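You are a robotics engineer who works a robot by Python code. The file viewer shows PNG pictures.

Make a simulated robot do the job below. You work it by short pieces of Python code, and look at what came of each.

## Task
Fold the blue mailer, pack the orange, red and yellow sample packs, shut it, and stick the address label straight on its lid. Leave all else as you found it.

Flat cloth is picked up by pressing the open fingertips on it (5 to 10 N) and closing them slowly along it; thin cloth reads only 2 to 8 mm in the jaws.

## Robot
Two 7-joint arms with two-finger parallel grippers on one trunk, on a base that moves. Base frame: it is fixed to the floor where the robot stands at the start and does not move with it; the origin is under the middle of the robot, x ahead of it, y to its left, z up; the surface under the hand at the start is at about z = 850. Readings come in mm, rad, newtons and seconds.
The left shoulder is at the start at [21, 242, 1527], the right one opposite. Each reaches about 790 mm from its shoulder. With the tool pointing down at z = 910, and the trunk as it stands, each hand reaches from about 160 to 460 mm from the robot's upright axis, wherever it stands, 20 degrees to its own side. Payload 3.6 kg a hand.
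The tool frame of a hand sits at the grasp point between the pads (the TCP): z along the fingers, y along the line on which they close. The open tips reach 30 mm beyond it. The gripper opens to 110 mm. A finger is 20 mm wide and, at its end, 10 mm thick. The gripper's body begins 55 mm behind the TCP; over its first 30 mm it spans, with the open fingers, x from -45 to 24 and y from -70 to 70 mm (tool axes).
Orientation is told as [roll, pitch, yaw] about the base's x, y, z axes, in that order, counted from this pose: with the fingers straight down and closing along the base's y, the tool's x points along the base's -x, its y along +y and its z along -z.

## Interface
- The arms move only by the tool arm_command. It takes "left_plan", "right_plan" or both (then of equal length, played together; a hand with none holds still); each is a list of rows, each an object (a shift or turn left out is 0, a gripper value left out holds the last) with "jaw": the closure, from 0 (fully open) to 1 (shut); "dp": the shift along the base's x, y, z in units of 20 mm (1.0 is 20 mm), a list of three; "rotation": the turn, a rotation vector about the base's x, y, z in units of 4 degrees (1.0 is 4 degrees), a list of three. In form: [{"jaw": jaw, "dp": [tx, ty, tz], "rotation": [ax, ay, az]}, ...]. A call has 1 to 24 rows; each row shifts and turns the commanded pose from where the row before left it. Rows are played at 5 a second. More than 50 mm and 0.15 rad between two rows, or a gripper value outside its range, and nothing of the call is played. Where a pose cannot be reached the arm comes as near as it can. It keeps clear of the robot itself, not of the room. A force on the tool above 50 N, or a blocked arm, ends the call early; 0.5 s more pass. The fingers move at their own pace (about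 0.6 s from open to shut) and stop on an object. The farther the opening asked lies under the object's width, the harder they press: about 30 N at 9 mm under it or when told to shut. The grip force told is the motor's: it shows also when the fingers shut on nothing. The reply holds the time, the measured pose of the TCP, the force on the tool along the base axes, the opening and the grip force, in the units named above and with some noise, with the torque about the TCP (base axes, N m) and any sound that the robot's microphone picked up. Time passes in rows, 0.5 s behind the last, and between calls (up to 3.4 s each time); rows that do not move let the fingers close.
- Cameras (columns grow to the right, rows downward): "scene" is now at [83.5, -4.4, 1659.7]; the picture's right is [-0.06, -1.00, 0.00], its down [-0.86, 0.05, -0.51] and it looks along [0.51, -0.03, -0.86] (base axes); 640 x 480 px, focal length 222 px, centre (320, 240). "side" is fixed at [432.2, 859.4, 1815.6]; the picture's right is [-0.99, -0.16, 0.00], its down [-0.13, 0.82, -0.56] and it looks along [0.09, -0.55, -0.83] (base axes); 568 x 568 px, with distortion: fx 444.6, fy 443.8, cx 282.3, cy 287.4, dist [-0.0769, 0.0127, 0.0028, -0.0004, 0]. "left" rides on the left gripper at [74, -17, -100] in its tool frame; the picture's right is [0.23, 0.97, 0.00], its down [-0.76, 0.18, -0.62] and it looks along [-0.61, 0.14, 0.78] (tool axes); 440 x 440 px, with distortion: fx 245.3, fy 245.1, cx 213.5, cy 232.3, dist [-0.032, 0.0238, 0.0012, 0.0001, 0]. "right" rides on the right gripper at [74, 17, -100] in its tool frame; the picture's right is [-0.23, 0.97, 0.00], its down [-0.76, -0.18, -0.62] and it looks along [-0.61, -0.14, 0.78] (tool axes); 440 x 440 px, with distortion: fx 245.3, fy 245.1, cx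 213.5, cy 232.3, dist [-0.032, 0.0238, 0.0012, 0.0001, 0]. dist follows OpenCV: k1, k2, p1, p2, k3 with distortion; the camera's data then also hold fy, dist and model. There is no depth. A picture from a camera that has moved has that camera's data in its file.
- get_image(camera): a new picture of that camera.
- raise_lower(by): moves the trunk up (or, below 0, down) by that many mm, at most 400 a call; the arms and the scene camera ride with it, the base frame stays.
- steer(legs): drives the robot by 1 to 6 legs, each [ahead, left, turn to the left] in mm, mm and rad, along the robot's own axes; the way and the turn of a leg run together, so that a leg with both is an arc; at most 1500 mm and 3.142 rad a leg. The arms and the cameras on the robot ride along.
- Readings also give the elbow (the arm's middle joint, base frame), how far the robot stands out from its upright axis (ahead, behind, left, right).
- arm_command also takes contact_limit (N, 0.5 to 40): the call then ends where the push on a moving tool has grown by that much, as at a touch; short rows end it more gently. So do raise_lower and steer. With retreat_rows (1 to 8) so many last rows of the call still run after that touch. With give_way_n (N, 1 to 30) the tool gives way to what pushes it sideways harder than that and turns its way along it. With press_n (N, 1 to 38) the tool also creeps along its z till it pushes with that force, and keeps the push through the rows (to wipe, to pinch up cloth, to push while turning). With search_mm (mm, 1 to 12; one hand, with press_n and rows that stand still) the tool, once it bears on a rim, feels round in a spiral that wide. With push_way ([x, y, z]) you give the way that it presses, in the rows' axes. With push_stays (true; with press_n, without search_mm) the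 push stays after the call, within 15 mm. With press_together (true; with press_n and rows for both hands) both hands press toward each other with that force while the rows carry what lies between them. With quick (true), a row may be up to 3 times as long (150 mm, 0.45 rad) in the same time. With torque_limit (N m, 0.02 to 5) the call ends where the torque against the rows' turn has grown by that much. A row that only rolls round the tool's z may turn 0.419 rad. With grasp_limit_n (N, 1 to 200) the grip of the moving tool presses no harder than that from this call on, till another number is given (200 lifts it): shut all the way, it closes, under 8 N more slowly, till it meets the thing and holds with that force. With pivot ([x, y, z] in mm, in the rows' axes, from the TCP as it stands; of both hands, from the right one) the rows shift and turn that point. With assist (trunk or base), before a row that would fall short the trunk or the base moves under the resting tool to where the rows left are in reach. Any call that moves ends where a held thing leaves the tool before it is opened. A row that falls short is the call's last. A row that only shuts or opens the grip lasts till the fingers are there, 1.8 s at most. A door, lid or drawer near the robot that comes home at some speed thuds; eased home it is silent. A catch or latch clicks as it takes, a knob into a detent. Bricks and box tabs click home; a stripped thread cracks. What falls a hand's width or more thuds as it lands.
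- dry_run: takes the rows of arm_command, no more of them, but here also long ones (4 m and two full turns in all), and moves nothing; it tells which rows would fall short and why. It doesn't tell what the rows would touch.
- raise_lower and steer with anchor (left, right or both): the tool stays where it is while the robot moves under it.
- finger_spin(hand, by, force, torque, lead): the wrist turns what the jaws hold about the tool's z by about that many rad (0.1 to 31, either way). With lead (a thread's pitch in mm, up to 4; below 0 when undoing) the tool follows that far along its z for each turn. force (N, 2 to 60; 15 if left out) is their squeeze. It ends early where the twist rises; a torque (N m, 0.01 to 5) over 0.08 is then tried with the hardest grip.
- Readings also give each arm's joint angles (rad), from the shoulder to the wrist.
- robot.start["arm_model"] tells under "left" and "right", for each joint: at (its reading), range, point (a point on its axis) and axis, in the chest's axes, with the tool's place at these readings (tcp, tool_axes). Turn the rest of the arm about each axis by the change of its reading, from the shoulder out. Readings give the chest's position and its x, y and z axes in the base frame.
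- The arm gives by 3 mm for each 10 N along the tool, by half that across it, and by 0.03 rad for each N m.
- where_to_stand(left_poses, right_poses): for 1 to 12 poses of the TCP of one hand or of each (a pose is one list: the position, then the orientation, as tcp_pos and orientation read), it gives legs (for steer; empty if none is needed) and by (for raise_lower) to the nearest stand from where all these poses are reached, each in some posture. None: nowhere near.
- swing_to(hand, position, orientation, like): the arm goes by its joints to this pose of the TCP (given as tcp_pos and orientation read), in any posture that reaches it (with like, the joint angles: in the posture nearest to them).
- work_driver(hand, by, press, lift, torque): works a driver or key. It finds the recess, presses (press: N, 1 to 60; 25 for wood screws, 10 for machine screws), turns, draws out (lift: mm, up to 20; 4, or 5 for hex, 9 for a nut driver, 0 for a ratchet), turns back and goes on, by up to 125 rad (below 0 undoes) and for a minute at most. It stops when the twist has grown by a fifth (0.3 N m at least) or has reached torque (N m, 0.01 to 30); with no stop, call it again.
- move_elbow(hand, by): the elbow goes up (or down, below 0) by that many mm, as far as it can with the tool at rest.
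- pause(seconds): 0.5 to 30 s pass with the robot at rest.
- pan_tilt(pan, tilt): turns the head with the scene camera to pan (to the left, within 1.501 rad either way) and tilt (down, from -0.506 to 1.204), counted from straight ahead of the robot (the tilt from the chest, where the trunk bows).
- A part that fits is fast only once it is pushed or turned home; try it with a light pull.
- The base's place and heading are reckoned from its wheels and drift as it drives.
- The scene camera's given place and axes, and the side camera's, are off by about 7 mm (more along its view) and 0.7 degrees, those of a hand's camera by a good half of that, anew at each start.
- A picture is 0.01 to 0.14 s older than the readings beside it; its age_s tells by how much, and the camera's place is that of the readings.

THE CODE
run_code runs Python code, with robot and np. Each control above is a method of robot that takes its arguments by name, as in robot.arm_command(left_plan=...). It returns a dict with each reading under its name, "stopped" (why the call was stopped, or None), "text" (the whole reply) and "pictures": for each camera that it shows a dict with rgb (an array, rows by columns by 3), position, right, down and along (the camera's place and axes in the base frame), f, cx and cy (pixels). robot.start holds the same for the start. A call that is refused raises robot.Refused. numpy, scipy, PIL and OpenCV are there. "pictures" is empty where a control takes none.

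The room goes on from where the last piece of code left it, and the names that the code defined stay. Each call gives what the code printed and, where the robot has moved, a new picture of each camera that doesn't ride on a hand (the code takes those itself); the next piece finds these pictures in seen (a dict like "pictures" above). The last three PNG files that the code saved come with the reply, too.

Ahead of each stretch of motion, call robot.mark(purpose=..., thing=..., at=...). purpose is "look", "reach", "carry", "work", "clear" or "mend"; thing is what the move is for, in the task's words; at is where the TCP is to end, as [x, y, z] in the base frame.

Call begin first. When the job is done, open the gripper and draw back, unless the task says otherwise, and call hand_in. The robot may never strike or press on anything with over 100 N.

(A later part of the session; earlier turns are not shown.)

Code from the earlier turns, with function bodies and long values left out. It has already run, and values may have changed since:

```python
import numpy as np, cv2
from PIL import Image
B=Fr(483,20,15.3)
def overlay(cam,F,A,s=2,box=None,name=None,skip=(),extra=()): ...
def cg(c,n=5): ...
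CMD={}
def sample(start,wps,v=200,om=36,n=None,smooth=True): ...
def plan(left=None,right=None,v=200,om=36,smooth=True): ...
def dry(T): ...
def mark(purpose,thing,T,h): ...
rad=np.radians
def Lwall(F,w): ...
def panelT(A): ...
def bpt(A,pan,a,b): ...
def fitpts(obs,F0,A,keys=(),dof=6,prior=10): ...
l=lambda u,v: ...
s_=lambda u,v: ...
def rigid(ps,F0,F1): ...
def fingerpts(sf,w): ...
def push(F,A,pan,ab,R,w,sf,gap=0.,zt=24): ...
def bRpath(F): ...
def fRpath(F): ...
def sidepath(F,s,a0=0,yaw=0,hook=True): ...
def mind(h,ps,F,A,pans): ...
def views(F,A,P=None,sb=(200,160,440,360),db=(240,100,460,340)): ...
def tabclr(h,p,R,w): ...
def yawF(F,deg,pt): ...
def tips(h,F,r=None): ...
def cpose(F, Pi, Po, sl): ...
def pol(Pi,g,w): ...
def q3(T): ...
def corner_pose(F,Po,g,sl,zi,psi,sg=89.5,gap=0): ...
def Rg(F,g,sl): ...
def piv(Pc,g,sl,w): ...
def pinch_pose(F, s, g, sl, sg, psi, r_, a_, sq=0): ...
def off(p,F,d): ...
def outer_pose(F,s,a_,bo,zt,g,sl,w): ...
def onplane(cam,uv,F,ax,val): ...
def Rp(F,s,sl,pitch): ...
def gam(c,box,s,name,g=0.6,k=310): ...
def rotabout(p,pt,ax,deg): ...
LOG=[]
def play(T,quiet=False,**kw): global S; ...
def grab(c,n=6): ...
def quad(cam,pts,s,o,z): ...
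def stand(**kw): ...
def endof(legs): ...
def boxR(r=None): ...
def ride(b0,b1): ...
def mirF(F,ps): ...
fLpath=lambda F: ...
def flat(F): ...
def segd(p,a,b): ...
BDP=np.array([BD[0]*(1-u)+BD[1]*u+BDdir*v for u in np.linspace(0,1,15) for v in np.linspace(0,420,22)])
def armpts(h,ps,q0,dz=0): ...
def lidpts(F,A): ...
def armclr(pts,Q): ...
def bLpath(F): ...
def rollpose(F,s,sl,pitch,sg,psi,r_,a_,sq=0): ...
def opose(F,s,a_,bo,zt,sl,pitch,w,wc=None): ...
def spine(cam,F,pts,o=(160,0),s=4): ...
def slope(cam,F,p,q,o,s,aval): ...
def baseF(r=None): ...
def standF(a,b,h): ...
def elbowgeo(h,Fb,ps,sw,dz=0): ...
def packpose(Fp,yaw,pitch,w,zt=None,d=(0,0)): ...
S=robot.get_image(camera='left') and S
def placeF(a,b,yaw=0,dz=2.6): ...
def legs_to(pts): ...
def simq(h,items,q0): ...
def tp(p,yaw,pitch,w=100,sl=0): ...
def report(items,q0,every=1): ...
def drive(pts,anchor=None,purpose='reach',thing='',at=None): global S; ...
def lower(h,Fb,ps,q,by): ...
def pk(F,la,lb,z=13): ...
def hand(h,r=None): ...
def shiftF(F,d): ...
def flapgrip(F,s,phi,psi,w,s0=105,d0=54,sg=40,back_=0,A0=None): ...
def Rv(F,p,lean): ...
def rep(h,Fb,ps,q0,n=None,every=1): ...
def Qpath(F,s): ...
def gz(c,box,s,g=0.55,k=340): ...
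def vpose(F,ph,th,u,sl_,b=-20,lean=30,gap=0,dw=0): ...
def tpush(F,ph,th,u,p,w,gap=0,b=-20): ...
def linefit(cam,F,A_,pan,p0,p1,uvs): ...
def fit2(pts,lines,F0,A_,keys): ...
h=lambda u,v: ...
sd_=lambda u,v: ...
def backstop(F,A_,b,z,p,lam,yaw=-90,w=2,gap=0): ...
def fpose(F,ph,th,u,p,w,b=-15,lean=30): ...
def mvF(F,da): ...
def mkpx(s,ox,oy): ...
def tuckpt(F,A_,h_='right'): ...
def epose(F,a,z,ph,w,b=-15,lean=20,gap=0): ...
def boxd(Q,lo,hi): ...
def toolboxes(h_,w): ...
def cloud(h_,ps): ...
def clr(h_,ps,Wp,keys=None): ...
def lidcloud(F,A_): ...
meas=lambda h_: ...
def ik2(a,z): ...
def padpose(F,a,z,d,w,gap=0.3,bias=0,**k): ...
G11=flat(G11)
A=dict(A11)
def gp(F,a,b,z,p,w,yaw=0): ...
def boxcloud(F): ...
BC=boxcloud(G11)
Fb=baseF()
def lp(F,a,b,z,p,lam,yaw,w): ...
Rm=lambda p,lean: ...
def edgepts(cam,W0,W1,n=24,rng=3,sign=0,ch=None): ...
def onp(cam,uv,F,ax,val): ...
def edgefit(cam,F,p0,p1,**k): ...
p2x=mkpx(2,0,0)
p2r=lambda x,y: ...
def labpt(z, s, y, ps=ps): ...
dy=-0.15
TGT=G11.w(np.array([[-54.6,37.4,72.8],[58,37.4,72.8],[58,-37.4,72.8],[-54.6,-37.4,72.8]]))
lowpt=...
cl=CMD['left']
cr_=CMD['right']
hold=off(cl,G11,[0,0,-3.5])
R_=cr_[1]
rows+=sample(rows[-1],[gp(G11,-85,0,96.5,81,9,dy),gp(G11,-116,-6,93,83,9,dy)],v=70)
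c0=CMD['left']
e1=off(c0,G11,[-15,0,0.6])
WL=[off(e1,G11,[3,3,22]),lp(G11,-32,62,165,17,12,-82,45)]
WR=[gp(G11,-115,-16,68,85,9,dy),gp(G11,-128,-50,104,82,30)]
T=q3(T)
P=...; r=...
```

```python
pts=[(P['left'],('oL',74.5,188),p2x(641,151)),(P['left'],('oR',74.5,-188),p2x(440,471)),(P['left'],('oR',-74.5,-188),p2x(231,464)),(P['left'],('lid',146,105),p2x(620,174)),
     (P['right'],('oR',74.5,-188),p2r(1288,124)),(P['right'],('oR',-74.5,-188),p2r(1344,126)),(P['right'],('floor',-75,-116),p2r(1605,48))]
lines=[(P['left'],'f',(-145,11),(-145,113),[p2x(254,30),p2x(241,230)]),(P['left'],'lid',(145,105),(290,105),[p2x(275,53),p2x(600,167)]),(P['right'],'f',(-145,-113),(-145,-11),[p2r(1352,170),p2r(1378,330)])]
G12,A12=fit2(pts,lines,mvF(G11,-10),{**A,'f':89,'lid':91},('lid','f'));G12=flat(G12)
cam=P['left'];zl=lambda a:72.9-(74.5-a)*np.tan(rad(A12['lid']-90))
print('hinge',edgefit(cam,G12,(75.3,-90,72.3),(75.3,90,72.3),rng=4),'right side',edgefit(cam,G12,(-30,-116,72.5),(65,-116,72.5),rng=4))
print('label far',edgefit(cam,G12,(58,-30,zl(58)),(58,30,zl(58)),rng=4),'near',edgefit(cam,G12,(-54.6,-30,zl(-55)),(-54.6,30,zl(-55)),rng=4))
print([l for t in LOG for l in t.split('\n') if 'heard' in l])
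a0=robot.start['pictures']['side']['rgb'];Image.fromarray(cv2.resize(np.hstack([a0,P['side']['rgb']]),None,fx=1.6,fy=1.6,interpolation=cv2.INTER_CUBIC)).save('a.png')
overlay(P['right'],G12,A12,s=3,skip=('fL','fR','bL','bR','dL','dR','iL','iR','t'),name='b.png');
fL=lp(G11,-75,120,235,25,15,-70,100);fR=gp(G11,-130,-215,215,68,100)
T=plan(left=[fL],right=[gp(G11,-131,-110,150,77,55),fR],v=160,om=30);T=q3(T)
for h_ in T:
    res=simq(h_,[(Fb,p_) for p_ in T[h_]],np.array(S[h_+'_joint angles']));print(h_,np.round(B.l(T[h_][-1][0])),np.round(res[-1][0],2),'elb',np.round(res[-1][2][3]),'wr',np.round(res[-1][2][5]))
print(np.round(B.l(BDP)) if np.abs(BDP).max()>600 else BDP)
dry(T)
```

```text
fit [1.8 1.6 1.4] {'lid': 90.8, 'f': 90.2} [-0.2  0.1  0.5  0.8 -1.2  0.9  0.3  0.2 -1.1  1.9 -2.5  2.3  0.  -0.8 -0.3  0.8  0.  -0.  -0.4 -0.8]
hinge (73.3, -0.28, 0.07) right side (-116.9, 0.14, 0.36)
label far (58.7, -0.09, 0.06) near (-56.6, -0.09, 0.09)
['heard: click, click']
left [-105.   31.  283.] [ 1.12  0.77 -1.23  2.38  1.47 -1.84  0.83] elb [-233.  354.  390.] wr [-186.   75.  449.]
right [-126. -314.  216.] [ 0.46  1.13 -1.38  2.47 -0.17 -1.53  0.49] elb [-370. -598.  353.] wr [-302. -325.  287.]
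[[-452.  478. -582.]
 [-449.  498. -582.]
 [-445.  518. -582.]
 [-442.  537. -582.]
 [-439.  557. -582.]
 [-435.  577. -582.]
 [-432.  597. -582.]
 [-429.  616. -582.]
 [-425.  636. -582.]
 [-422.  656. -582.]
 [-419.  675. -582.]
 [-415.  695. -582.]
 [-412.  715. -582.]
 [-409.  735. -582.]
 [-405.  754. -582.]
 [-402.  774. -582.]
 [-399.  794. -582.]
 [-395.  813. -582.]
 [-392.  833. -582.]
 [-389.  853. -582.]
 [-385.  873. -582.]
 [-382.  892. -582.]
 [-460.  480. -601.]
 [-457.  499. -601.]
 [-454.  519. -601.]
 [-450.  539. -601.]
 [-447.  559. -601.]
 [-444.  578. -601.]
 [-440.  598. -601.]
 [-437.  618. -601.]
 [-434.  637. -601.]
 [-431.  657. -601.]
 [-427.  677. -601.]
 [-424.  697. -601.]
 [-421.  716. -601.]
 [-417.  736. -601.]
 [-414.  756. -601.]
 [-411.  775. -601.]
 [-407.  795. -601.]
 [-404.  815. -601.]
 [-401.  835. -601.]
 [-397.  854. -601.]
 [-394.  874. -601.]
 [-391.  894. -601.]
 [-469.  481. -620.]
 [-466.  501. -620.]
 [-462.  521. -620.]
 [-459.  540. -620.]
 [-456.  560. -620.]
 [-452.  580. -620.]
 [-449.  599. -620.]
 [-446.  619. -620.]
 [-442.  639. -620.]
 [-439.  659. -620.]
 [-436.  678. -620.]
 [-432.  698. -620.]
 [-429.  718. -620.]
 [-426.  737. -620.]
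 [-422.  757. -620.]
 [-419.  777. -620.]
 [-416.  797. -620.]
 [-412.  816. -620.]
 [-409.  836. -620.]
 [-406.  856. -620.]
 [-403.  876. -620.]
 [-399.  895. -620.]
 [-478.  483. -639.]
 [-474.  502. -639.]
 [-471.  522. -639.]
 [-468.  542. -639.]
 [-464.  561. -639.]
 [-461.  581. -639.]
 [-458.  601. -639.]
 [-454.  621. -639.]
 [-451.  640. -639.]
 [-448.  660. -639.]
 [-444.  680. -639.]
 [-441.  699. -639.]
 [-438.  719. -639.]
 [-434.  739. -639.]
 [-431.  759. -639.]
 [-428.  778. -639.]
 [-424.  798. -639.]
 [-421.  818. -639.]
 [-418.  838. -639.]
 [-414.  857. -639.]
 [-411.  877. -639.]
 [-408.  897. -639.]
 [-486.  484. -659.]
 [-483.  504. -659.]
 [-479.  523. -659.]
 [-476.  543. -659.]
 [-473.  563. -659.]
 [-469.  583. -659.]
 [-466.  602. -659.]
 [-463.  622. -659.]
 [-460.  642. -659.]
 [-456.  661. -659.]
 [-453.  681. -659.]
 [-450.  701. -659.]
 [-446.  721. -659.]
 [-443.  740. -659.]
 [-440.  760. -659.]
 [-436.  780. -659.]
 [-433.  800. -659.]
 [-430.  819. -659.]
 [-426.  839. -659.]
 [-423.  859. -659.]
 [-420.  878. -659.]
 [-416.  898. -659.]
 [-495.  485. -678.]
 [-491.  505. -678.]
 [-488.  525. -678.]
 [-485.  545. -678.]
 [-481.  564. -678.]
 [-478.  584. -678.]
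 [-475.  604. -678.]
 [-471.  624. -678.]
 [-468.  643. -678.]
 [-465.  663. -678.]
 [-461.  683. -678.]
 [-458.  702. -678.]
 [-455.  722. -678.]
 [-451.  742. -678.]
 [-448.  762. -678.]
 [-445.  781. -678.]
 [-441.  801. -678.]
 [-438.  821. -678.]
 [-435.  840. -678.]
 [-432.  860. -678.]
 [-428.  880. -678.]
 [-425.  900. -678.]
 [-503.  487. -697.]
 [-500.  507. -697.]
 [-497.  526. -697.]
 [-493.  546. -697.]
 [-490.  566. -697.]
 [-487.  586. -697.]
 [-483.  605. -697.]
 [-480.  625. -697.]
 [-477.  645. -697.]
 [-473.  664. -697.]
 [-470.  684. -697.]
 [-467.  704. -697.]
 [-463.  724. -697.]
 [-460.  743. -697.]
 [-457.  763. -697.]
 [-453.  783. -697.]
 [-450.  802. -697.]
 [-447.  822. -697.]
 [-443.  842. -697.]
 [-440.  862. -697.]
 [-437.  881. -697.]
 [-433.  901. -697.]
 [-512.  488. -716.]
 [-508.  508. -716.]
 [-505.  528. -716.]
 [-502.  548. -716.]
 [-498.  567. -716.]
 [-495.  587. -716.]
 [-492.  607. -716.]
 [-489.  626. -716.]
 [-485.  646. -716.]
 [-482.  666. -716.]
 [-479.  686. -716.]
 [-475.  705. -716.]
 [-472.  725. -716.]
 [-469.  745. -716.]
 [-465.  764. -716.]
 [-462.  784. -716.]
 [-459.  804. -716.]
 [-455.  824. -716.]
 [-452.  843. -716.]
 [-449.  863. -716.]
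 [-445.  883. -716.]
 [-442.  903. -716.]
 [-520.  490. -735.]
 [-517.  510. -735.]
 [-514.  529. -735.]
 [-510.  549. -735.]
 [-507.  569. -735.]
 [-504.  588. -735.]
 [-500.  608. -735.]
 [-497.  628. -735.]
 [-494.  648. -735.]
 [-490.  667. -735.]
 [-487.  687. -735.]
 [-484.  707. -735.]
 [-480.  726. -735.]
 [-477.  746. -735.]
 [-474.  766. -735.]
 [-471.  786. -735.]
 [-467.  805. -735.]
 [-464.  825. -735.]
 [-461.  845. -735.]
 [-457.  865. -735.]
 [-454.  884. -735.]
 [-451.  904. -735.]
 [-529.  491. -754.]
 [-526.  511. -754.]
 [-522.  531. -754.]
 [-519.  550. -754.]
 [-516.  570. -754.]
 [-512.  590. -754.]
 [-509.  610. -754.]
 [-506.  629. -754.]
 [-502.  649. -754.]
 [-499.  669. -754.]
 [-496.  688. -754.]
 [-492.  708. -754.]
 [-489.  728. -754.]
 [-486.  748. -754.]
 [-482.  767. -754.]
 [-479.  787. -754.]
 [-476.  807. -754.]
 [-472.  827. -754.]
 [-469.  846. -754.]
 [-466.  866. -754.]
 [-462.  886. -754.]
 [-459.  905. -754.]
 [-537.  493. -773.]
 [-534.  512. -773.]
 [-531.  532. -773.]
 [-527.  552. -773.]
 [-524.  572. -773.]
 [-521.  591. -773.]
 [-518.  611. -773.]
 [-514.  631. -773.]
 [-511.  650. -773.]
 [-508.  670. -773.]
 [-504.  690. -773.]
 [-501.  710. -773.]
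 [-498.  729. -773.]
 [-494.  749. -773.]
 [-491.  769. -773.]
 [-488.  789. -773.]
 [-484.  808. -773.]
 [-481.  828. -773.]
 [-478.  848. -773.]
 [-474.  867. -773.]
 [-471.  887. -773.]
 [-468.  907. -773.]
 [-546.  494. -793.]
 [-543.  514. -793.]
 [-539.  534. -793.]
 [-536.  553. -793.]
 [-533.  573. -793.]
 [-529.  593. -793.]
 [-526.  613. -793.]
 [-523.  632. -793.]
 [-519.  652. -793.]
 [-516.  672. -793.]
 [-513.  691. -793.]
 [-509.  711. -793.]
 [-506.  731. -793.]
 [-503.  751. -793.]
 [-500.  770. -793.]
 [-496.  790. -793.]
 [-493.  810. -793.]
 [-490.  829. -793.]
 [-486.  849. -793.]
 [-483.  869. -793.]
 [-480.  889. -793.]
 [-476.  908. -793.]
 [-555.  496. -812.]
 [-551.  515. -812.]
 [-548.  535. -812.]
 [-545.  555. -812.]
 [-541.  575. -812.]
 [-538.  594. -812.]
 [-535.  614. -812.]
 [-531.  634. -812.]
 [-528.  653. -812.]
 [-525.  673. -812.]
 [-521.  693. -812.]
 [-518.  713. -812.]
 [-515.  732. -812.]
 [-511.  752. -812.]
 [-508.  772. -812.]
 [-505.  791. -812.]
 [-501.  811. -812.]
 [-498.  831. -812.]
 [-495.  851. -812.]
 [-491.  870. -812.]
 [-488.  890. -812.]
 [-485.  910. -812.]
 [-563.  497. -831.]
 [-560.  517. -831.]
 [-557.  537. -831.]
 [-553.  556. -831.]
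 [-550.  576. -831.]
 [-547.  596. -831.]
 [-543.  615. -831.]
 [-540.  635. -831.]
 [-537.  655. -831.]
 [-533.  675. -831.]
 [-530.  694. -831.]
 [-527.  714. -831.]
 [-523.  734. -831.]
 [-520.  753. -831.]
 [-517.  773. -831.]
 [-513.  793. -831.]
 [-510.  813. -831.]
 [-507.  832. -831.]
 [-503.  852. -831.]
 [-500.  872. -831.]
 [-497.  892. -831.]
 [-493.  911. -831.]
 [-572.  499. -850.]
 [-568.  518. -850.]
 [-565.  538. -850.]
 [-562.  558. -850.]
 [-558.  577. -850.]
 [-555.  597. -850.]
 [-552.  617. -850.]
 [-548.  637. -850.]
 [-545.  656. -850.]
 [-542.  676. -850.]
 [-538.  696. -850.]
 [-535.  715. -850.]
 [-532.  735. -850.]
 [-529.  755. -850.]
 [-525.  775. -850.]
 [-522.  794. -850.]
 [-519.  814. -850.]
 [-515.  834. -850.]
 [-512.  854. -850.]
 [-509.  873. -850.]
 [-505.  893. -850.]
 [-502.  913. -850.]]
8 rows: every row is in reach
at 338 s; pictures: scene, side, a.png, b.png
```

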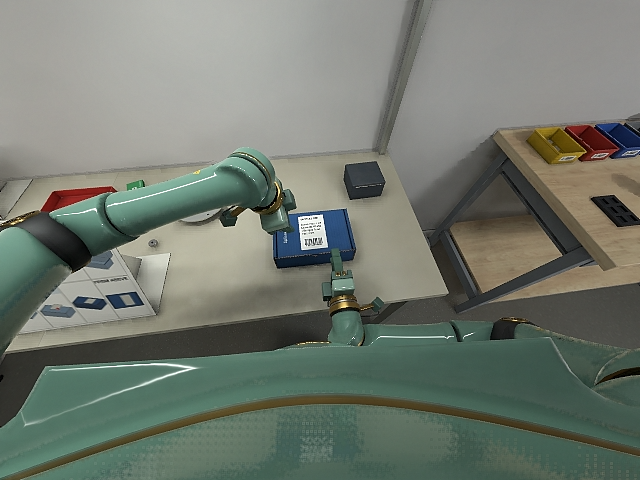

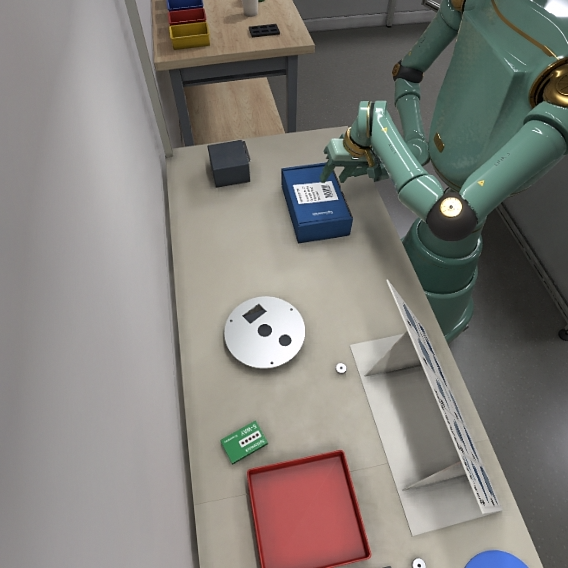

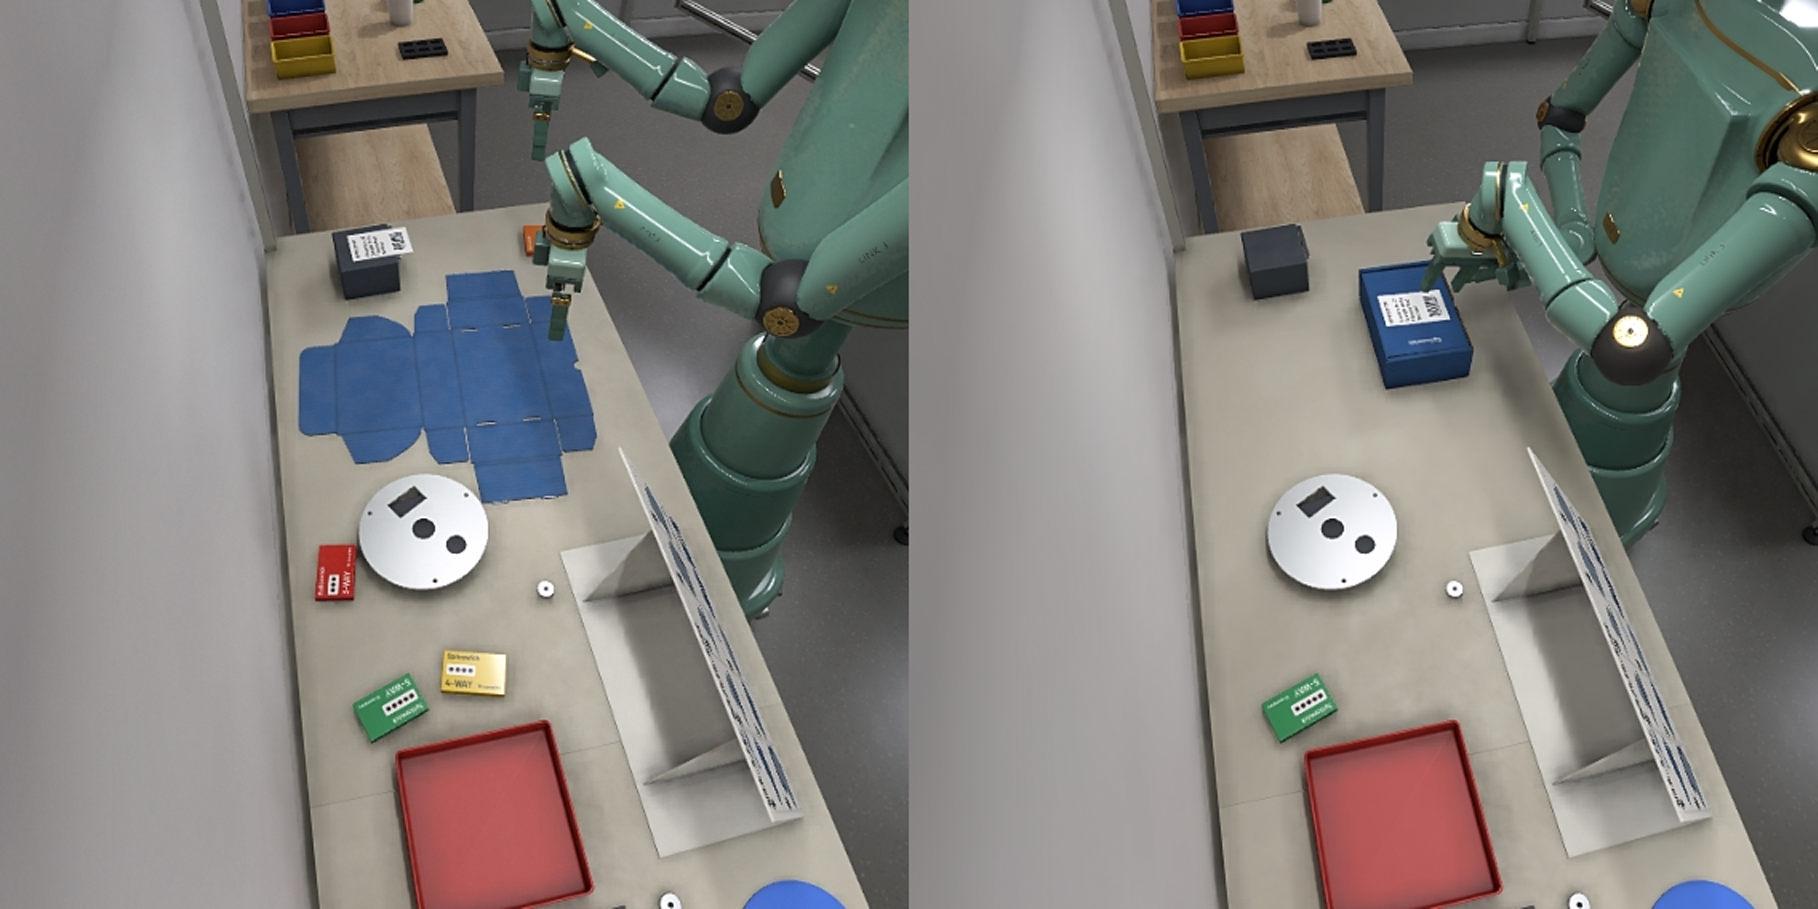

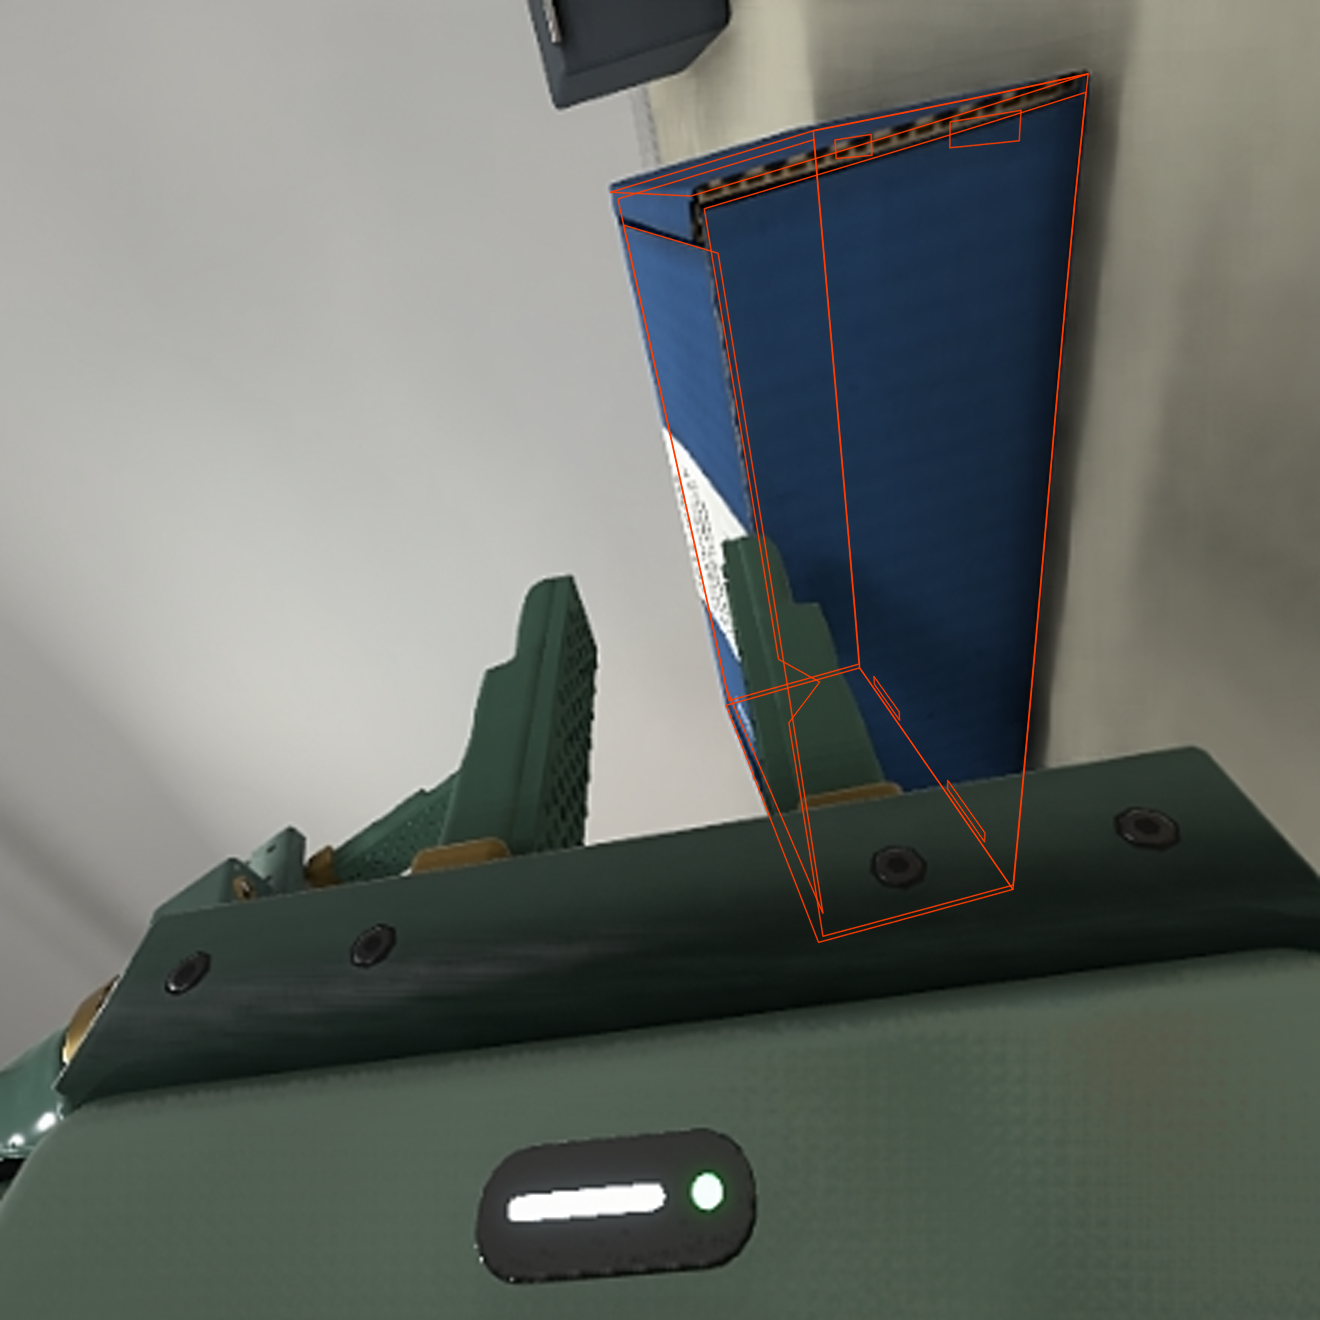

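```python
fL=lp(G11,-55,110,228,23,15,-74,100);fR=gp(G11,-118,-205,195,72,100)
T=plan(left=[fL],right=[gp(G11,-128,-110,145,78,55),fR],v=150,om=30);T=q3(T)
BC=boxcloud(G12)
for h_ in T:
    res=simq(h_,[(Fb,p_) for p_ in T[h_]],np.array(S[h_+'_joint angles']));print(h_,np.round(res[-1][0],2),'elb',np.round(res[-1][2][3]),'box clr',[min(clr(h_,p_,BC).values()) for p_ in T[h_]])
if dry(T):
    mark('clear','blue mailer',T,'right')
    r=play(T)
    gam('side',(260,140,370,255),10,'a.png',g=0.9,k=270);gam('scene',(260,190,370,280),12,'b.png',g=0.8,k=270)
    P={c_:cg(c_,8) for c_ in ('left','right')}
    Image.fromarray(np.hstack([cv2.resize(P[c_]['rgb'],None,fx=2,fy=2,interpolation=cv2.INTER_CUBIC) for c_ in ('left','right')])).save('c.png')
```

```text
left [ 1.12  0.73 -1.23  2.27  1.49 -1.81  0.69] elb [-225.  343.  387.] box clr [94.8, 103.8, 112.8, 121.8, 130.8, 140.2, 149.7, 154.5]
right [ 0.46  1.05 -1.42  2.35 -0.3  -1.51  0.55] elb [-363. -585.  333.] box clr [18.2, 25.5, 33.4, 40.6, 50.9, 67.8, 87.6, 98.2]
8 rows: every row is in reach
t 339.8 stopped None
left B [-82.5  22.5 273.3] rpy [ 19.3 -19.6 -77.1] F [ 0.  -0.2 -0.2] M [ 0.    0.01 -0.03] open 100.0 0.0 elb [-223.  342.  387.] q [ 1.12  0.73 -1.23  2.26  1.48 -1.8   0.68]
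right B [-116.3 -302.7  195. ] rpy [-72.4   0.1  93.7] F [-0.1 -0.6  0.2] M [-0.03  0.02  0.  ] open 99.8 0.1 elb [-366. -583.  334.] q [ 0.45  1.05 -1.43  2.36 -0.31 -1.52  0.55]
  > left joints allow a turn about the tool's z of: [3.665, -2.269]
  > right joints allow a turn about the tool's z of: [4.538, -4.363]
  > stops so far: 2, the hardest at 51 N
  left meas-cmd [ 1.   0.1 -2.3] [ 0.1 -0.  -0.3]
  right meas-cmd [-1.9  0.3 -0.5] [-0.  -0.4  0. ]
at 340 s; pictures: scene, side, a.png, b.png, c.png
```

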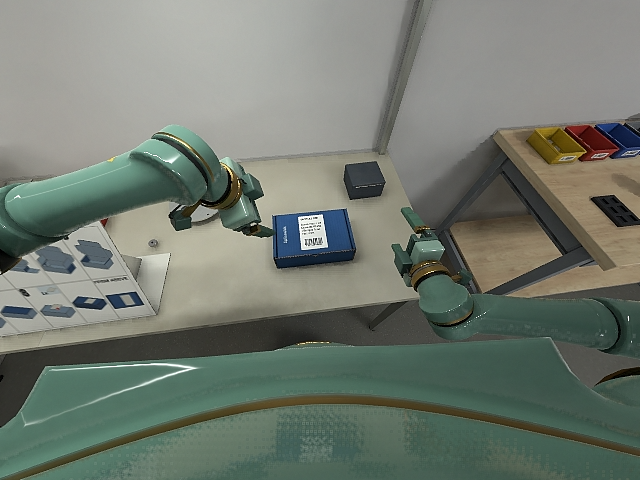

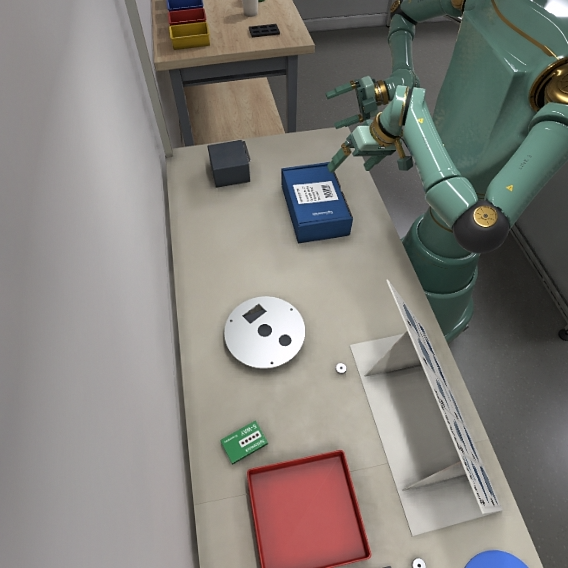

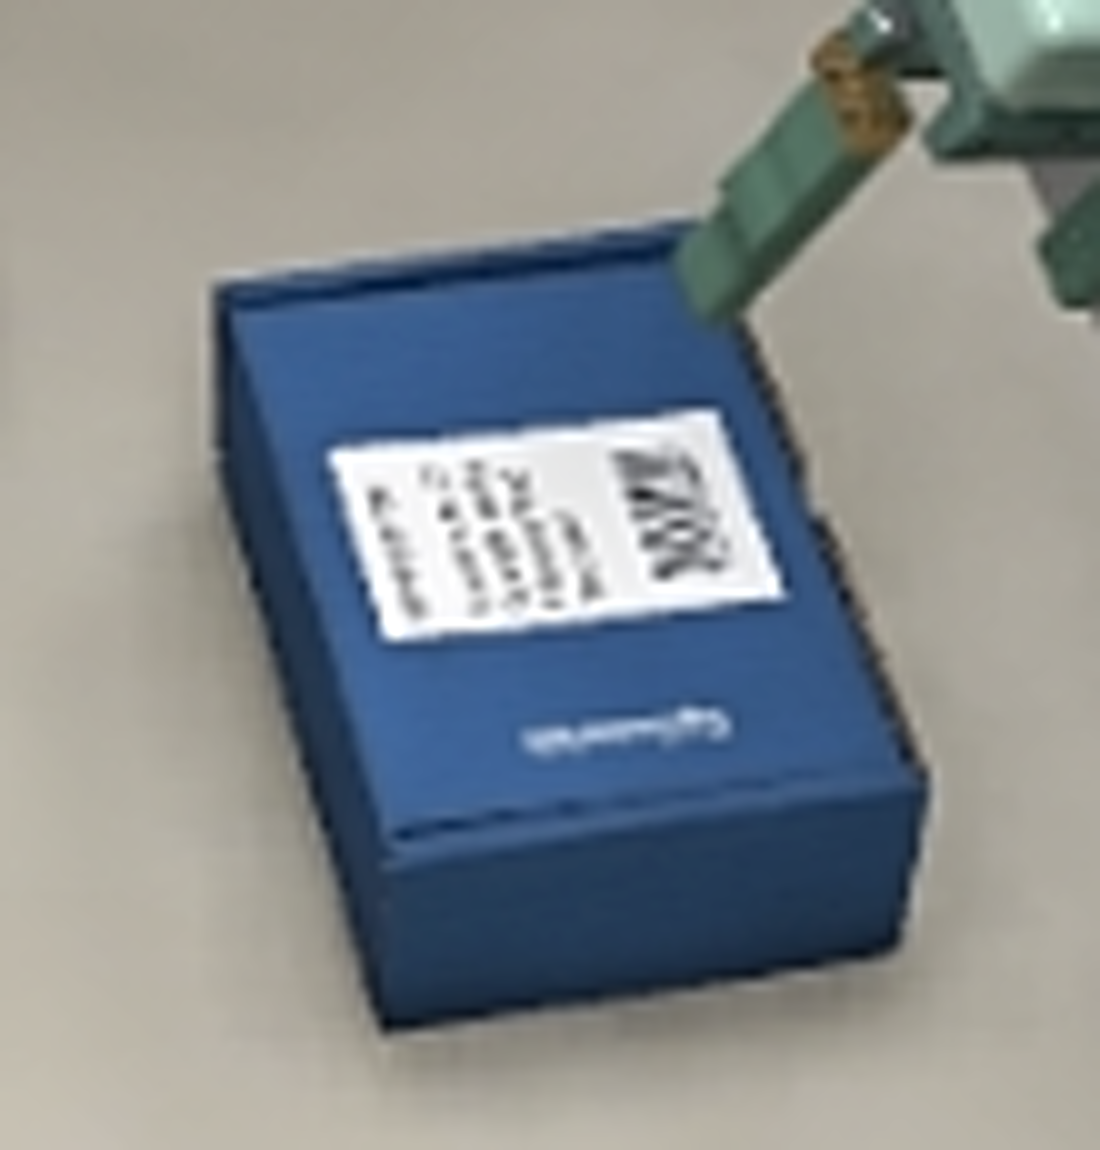

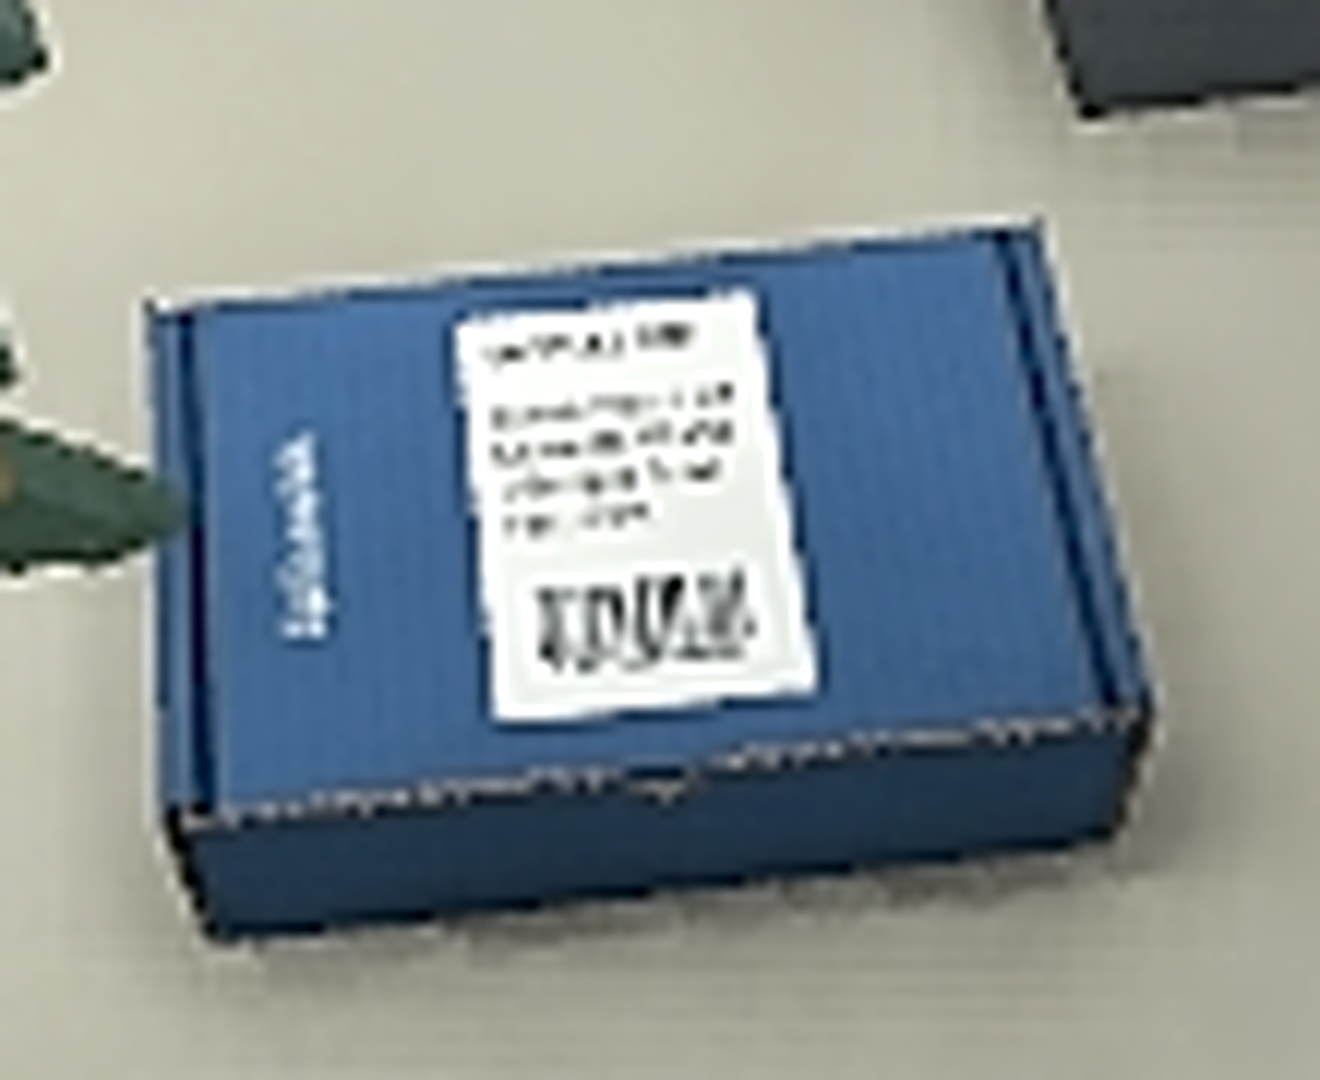

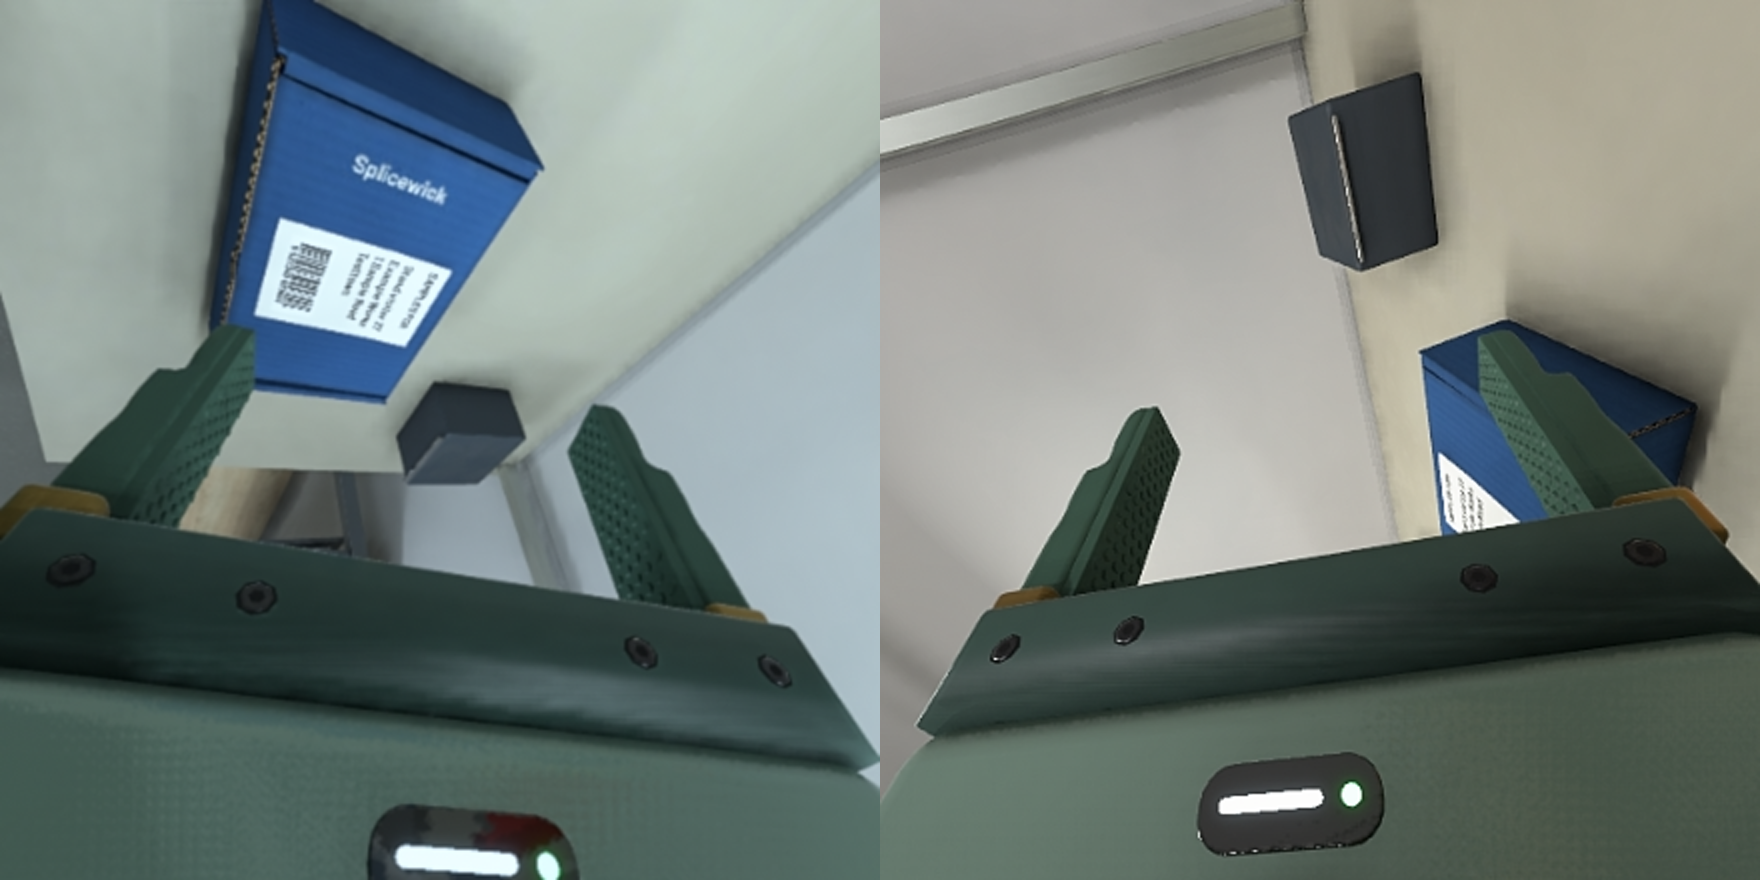

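Request:
hand_in()

```text
Handed in.
```

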